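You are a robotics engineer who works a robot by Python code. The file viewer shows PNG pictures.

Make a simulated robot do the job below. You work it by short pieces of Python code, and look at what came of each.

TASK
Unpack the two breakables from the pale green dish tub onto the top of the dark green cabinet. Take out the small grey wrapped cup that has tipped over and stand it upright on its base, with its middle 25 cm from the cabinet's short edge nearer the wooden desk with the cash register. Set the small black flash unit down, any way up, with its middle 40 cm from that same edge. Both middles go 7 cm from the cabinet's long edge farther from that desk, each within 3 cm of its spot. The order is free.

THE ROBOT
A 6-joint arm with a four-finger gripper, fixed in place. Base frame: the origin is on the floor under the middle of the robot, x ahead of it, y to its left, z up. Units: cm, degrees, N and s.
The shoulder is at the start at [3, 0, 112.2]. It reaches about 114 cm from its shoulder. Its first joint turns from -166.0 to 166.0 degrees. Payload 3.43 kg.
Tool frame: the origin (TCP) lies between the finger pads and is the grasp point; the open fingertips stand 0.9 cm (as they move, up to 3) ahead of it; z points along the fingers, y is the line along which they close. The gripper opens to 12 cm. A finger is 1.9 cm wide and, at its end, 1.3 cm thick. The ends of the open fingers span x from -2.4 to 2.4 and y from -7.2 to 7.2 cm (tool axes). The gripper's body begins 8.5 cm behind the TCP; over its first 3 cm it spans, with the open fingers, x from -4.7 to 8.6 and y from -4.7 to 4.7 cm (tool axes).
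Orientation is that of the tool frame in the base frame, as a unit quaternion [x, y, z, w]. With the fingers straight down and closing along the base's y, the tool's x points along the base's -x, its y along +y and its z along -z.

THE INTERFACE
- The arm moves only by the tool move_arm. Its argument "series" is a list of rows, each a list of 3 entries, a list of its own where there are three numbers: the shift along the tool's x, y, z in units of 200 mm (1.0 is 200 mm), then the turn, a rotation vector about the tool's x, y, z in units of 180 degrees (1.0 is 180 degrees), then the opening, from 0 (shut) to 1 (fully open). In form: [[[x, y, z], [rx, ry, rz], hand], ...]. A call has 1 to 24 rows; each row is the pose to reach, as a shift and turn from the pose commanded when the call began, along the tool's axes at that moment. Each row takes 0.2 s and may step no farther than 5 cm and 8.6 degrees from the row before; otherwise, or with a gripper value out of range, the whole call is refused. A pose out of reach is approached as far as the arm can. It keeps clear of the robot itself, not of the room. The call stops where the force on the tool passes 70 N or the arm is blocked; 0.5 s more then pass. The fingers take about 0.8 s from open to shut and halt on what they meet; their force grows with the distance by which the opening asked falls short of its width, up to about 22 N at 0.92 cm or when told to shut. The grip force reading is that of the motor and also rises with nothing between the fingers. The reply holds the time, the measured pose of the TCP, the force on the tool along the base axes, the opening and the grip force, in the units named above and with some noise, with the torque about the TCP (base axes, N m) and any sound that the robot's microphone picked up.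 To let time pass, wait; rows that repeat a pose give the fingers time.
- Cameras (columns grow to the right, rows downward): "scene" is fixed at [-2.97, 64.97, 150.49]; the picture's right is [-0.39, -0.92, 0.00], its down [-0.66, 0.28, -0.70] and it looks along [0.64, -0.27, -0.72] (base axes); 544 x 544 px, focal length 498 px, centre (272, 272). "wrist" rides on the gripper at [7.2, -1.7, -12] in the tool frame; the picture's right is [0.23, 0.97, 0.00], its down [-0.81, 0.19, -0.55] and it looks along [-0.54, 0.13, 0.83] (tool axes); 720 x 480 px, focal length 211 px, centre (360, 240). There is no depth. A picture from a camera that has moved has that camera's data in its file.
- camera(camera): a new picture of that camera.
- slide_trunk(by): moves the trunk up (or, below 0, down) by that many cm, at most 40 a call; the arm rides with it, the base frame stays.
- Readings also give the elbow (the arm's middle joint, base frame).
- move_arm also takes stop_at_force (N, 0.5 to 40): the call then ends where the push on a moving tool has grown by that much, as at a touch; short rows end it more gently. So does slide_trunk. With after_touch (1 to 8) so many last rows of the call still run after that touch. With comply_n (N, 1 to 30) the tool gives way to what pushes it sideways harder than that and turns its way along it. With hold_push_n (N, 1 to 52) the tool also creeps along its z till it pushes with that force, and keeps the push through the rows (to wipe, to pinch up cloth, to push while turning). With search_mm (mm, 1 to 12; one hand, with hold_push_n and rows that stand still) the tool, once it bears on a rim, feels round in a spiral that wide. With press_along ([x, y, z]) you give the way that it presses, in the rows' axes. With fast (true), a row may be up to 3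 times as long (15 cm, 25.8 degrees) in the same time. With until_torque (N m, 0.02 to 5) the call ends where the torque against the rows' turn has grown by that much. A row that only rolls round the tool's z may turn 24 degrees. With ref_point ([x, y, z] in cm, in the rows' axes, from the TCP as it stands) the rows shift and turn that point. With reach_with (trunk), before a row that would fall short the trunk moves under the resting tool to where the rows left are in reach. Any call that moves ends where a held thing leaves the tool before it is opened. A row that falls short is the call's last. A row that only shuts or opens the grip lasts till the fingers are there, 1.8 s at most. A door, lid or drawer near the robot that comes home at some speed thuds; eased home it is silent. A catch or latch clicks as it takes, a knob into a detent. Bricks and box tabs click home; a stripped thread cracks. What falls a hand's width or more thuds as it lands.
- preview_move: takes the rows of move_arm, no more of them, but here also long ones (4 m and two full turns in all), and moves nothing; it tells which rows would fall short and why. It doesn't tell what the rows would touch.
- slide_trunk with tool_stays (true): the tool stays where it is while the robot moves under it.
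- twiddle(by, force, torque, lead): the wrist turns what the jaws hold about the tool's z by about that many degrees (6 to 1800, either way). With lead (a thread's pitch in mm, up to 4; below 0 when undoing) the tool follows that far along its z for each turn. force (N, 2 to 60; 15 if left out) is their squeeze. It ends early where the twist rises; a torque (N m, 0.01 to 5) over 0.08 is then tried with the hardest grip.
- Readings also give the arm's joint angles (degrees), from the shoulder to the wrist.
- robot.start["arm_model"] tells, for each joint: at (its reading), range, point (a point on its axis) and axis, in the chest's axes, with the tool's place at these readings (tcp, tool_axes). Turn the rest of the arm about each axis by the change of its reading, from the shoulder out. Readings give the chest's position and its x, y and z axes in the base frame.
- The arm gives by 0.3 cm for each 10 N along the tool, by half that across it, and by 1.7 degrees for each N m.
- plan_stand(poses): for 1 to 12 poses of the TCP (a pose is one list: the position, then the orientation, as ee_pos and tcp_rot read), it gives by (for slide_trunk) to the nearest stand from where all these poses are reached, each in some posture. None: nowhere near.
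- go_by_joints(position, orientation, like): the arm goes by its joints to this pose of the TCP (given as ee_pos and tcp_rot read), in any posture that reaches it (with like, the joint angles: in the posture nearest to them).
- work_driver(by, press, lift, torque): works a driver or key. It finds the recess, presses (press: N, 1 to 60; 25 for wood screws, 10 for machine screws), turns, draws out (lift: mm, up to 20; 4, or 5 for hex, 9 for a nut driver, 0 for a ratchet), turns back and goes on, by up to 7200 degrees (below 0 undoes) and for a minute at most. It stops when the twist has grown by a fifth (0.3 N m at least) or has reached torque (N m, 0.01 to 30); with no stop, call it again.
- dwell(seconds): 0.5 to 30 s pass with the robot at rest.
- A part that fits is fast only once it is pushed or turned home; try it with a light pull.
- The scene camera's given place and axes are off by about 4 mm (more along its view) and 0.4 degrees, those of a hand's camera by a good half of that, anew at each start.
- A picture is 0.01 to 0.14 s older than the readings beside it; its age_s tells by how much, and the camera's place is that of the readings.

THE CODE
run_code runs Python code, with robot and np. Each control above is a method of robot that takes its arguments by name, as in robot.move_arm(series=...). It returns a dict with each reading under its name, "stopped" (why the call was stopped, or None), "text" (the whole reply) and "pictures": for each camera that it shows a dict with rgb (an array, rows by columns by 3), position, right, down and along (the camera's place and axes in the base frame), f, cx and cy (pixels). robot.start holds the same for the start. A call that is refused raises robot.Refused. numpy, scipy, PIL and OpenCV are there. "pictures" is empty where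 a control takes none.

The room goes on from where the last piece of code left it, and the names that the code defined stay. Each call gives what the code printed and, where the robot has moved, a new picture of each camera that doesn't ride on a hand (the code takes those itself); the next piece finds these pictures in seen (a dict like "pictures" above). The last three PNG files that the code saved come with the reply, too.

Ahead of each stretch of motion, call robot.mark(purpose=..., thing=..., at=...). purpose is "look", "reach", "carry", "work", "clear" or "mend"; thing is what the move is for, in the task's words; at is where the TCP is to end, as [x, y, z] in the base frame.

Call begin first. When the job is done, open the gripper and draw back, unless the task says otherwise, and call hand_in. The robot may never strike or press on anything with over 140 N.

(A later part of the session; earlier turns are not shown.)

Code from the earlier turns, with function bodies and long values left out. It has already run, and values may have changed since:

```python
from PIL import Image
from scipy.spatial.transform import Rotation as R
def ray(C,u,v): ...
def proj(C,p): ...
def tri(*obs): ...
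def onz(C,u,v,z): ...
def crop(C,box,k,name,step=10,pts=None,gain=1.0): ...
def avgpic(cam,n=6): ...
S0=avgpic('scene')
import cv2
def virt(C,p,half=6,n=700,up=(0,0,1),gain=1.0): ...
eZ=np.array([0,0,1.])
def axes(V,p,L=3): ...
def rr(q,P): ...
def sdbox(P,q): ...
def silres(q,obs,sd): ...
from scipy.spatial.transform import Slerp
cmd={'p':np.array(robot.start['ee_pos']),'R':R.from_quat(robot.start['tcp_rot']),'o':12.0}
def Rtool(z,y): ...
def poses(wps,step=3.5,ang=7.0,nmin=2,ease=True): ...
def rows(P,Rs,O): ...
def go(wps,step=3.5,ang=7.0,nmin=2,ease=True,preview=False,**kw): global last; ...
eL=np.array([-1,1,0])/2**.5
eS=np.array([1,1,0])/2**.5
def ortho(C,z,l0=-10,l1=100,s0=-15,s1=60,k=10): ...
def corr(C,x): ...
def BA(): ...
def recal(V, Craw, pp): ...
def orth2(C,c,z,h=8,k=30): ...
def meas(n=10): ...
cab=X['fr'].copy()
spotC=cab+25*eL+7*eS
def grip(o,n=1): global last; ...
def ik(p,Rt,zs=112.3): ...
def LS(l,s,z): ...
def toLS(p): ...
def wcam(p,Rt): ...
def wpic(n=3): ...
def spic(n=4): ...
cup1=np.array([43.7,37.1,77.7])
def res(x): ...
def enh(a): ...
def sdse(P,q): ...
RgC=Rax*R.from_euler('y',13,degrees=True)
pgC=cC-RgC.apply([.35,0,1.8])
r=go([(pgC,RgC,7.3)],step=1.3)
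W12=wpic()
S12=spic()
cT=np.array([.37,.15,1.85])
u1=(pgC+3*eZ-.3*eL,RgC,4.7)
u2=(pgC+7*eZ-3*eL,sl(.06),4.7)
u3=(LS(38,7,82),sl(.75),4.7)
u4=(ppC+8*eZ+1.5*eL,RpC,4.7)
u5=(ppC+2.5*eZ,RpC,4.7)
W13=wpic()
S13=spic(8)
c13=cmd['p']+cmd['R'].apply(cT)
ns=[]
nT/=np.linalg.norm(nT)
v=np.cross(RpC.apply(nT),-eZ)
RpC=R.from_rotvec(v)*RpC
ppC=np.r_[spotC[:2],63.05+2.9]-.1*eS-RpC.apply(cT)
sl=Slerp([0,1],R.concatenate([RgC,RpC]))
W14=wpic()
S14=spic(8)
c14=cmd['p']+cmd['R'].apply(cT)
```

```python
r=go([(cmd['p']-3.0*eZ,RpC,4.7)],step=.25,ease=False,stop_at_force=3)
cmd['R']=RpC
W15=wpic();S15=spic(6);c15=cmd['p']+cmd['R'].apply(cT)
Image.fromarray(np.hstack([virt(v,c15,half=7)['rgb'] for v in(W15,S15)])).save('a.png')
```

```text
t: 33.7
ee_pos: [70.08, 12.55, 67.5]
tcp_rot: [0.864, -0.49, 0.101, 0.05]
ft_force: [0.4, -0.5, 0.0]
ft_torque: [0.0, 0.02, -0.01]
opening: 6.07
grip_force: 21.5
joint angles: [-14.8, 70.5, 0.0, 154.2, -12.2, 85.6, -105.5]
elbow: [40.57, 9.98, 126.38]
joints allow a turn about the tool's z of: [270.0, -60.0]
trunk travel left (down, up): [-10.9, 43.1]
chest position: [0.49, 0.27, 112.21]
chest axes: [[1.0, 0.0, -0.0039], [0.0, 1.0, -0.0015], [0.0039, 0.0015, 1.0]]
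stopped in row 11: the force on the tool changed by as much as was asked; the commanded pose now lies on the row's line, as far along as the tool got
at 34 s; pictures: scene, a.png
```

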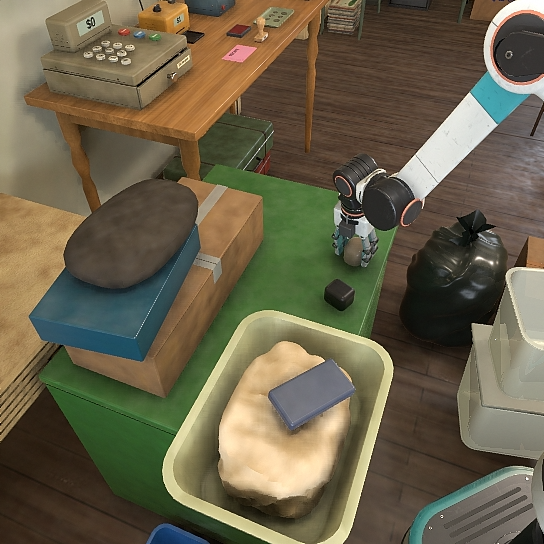

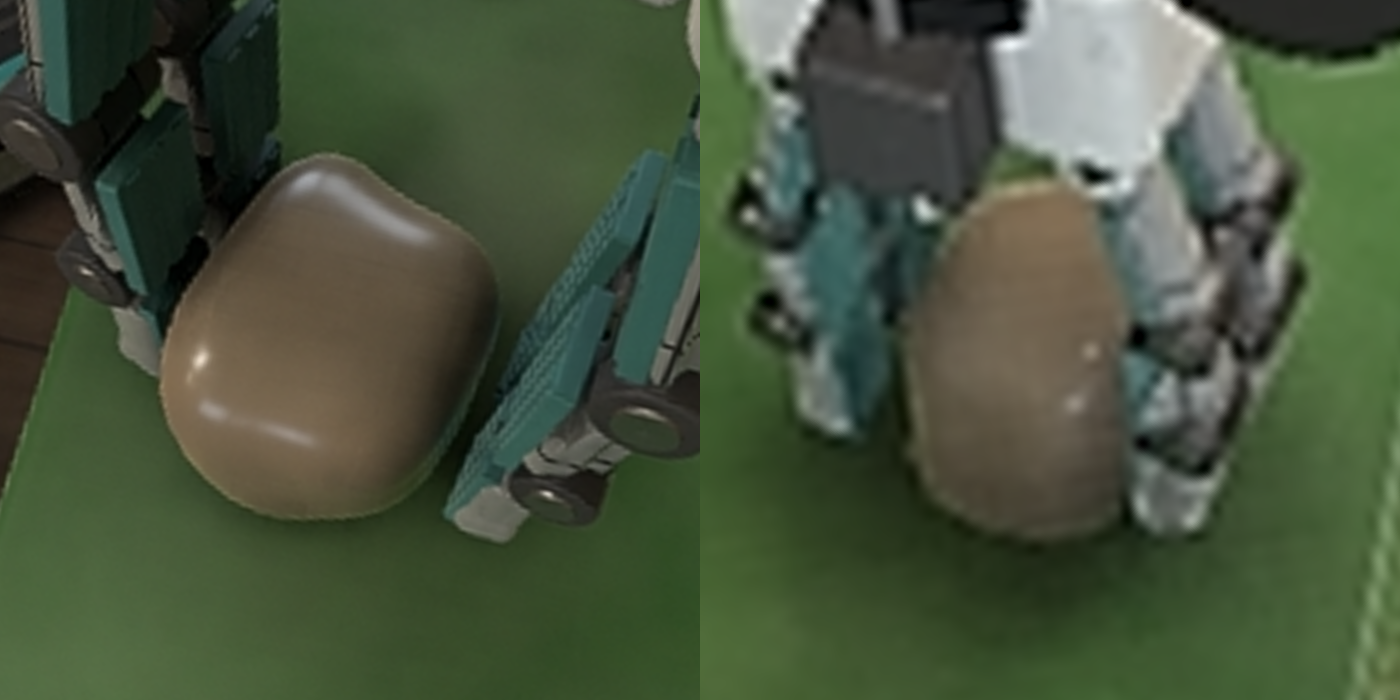

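```python
pend=LS(27,2,88)
robot.mark(purpose='clear',thing='small grey wrapped cup',at=pend.tolist())
grip(9.5,4)
W16=wpic();S16=spic(6)
Image.fromarray(np.hstack([virt(v,c15,half=7)['rgb'] for v in(W16,S16)])).save('a.png')
```

```text
t: 35.2
ee_pos: [69.98, 12.54, 67.49]
tcp_rot: [0.865, -0.489, 0.1, 0.053]
ft_force: [0.1, 0.3, 0.3]
mean force: [-0.08, 0.1, 0.17]
ft_torque: [0.03, 0.02, 0.02]
opening: 9.44
grip_force: 0.0
joint angles: [-15.0, 70.6, 0.0, 154.0, -12.4, 85.9, -105.5]
elbow: [40.72, 10.14, 126.01]
joints allow a turn about the tool's z of: [270.0, -60.0]
trunk travel left (down, up): [-10.9, 43.1]
chest position: [0.49, 0.27, 112.22]
chest axes: [[1.0, 0.0, -0.0039], [0.0, 1.0, -0.0015], [0.0039, 0.0015, 1.0]]
at 35 s; pictures: scene, a.png
```

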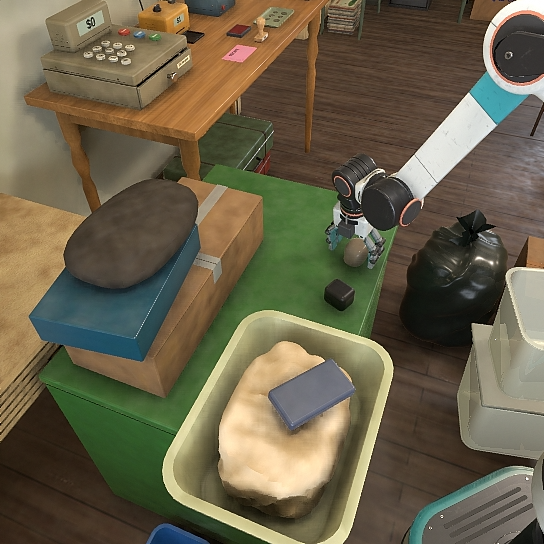

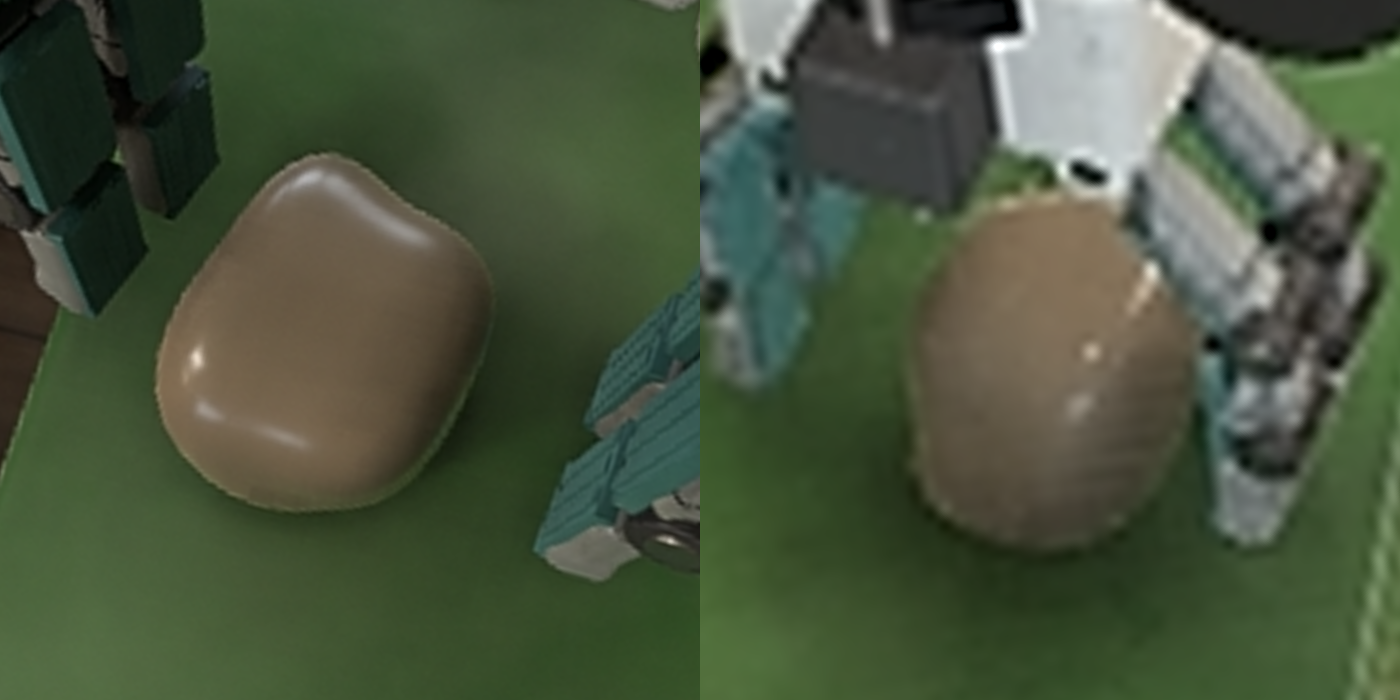

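```python
go([(cmd['p']+7*eZ,RpC,11),(pend,RpC,12)],step=3)
W17=wpic();S17=spic(8)
ims=[]
for C in(S17,W17):
    k=14;ll,ss=np.meshgrid(-4+(np.arange(56*k)+.5)/k,-6+(np.arange(26*k)+.5)/k)
    row=[]
    for z in(63.0,65.7):
        P=np.r_[cab[:2],z]+ll[...,None]*eL+ss[...,None]*eS
        q=proj(C,P).astype(np.float32)-.5;im=cv2.remap(C['rgb'],q[...,0],q[...,1],cv2.INTER_CUBIC)
        if z<64: cv2.line(im,(4*k,6*k),(4*k,26*k),(255,0,0),1);cv2.line(im,(4*k,6*k),(56*k,6*k),(255,0,0),1)
        else:
            for l in(25,40):cv2.circle(im,((l+4)*k,13*k),3*k,(255,255,0),1);cv2.circle(im,((l+4)*k,13*k),2,(255,255,0),-1)
        row.append(im)
    ims.append(np.hstack(row))
Image.fromarray(np.vstack(ims)).save('a.png')
Image.fromarray(W17['rgb']).resize((1440,960),Image.LANCZOS).save('w.png')
Image.fromarray(np.hstack([C['rgb'][220:544,150:420] for C in(S0,S17)])).resize((1620,972),Image.LANCZOS).save('b.png')
```

```text
t: 37.5
ee_pos: [65.28, 9.63, 88.07]
tcp_rot: [0.864, -0.49, 0.103, 0.049]
ft_force: [0.4, -0.5, 0.1]
ft_torque: [0.03, -0.03, -0.02]
opening: 11.84
grip_force: 0.2
joint angles: [-13.3, 42.2, 0.0, 144.1, -12.2, 85.2, -107.0]
elbow: [30.2, 6.45, 142.97]
joints allow a turn about the tool's z of: [280.0, -60.0]
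trunk travel left (down, up): [-10.9, 43.1]
chest position: [0.36, 0.02, 112.22]
chest axes: [[1.0, 0.0, -0.0033], [0.0, 1.0, -0.0012], [0.0033, 0.0012, 1.0]]
at 37 s; pictures: scene, a.png, w.png, b.png
```

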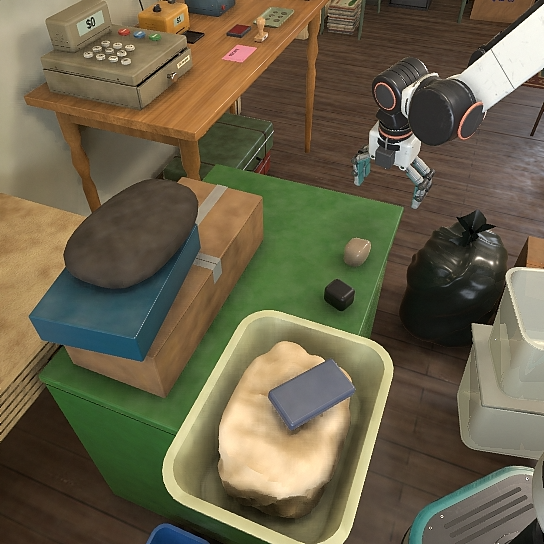

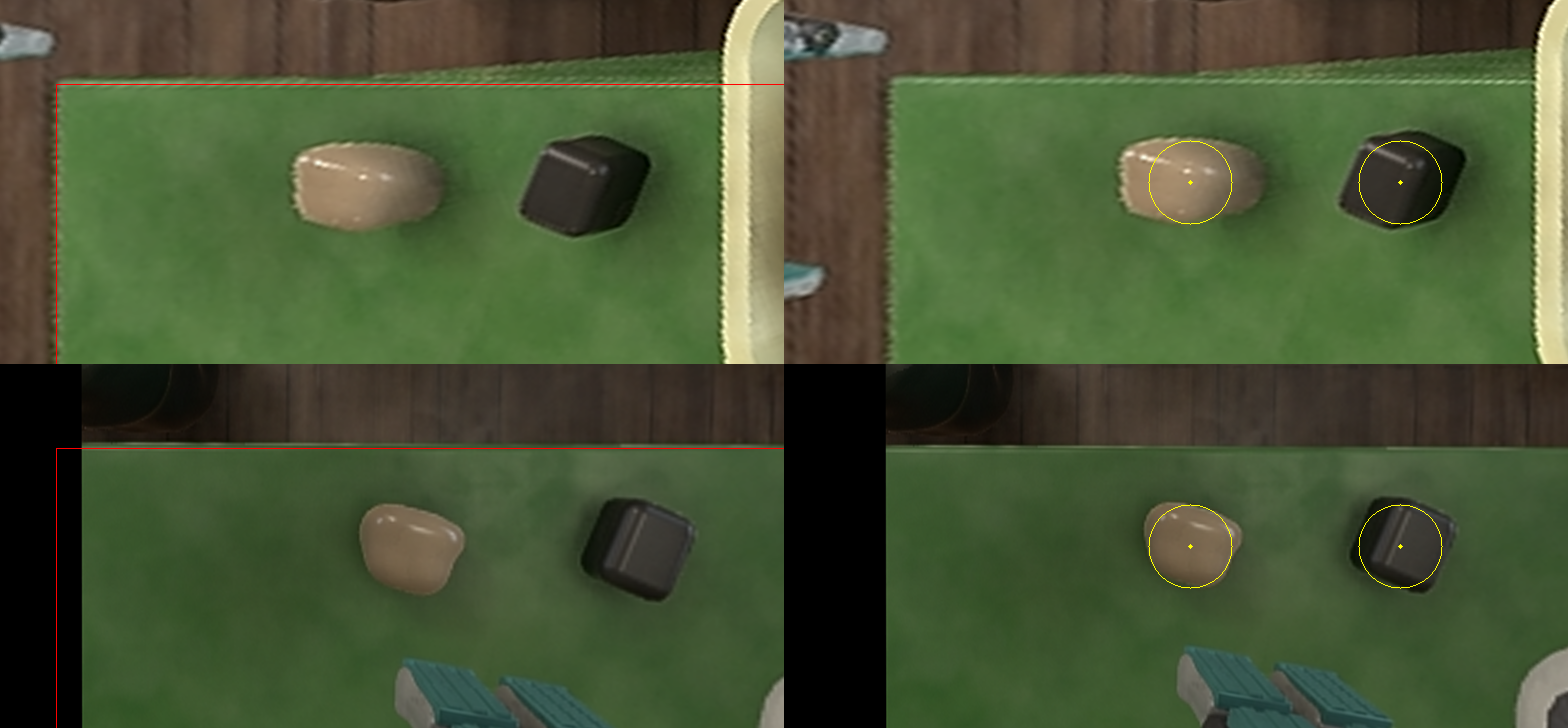

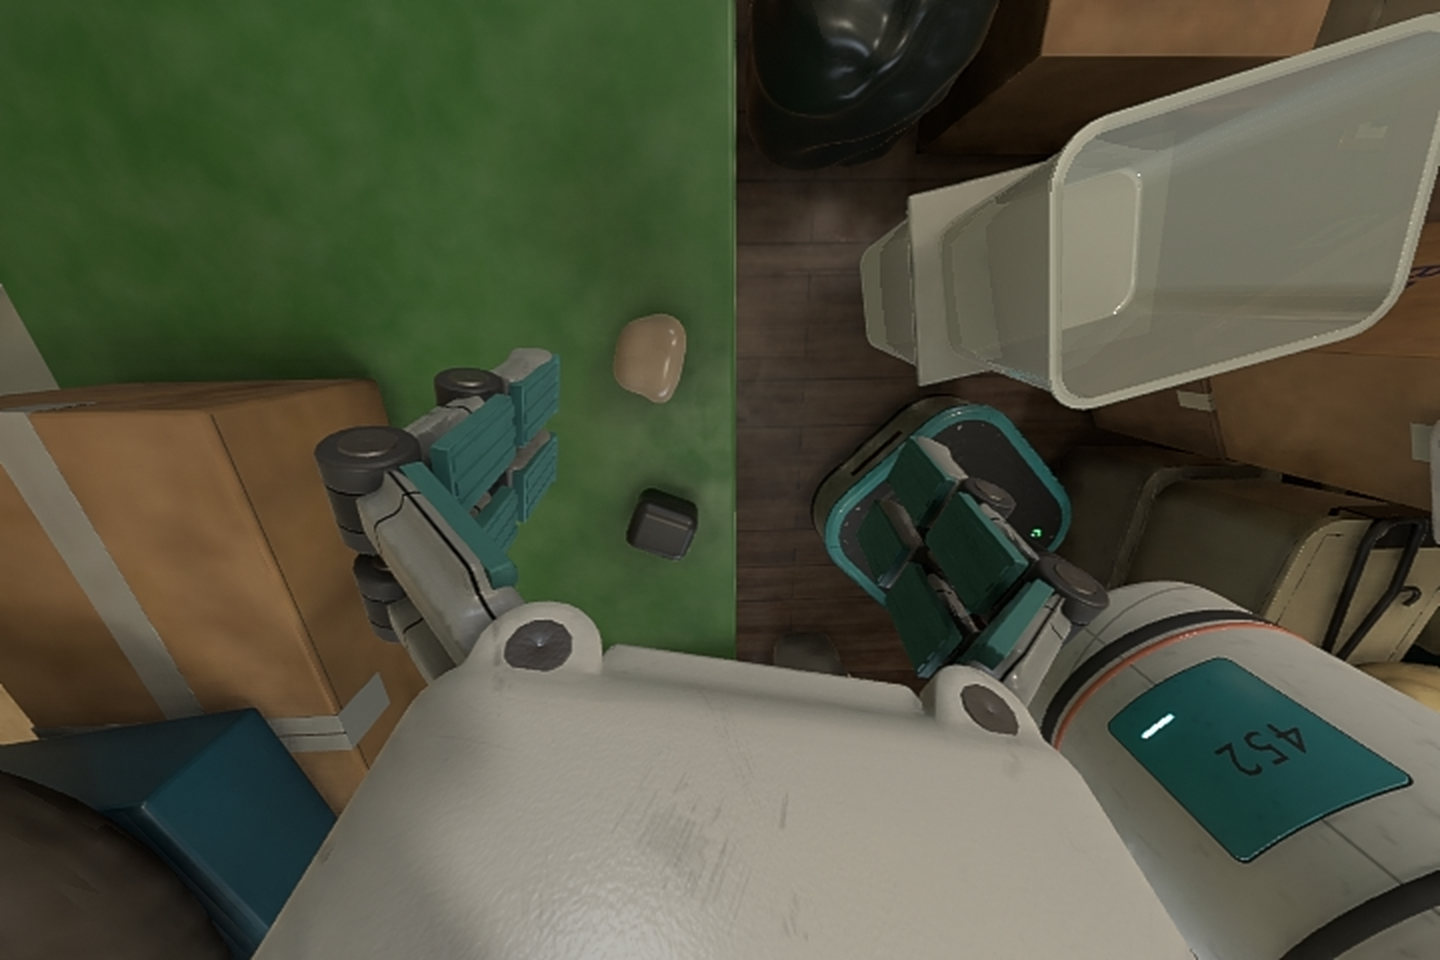

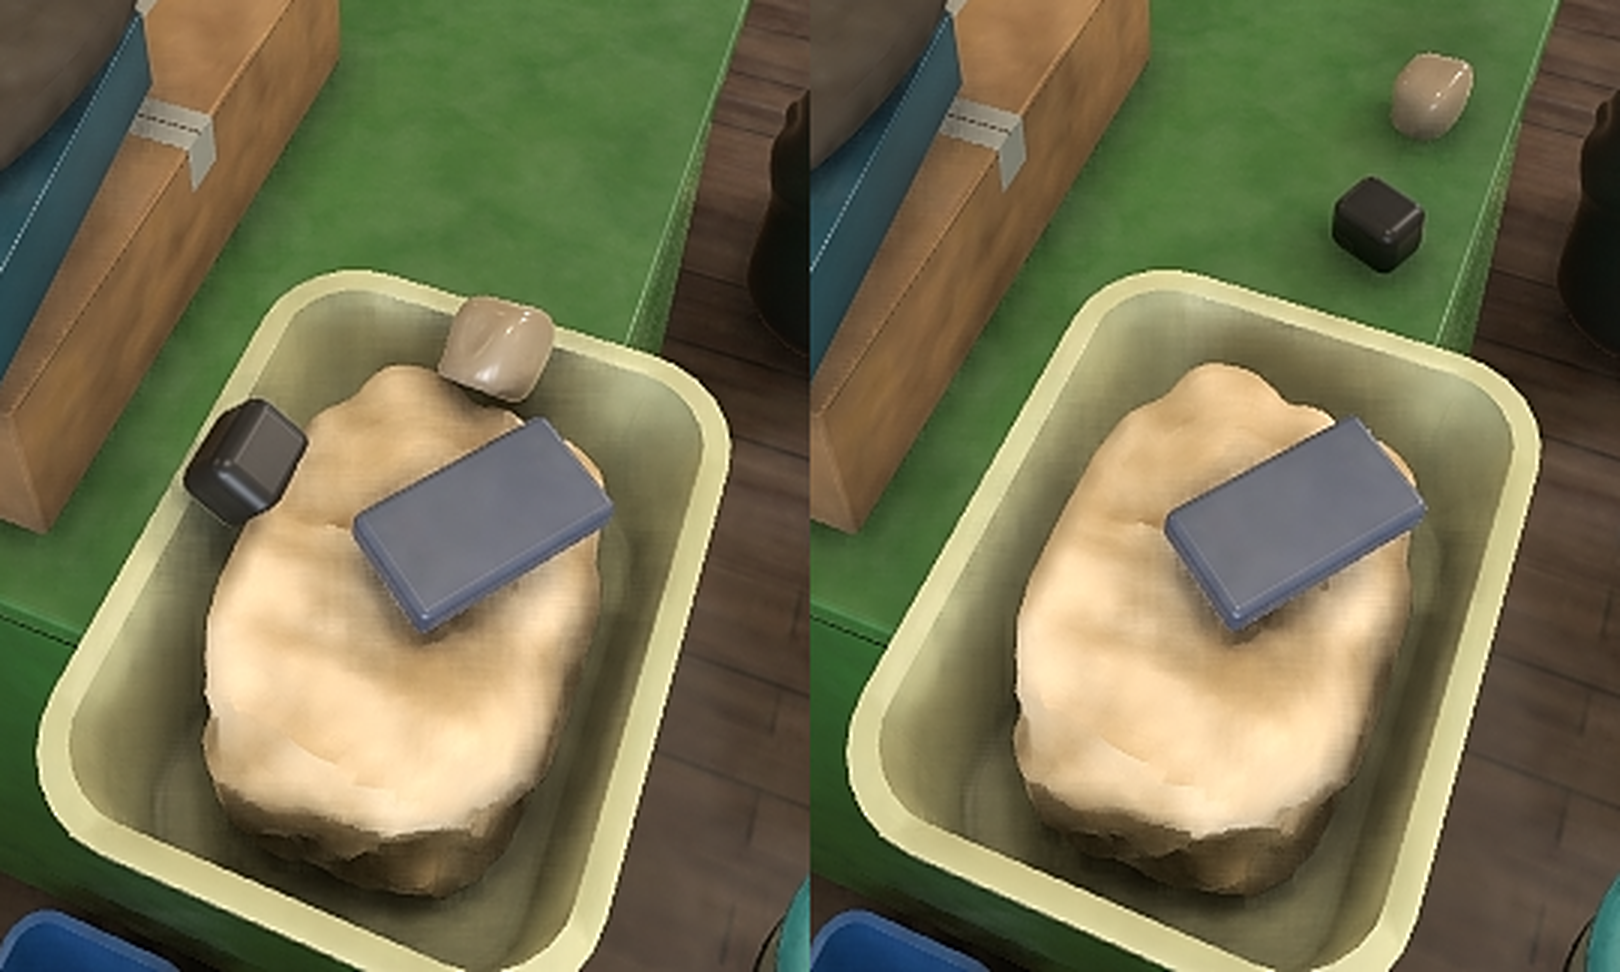

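Request:
hand_in()

```text
Handed in.
```

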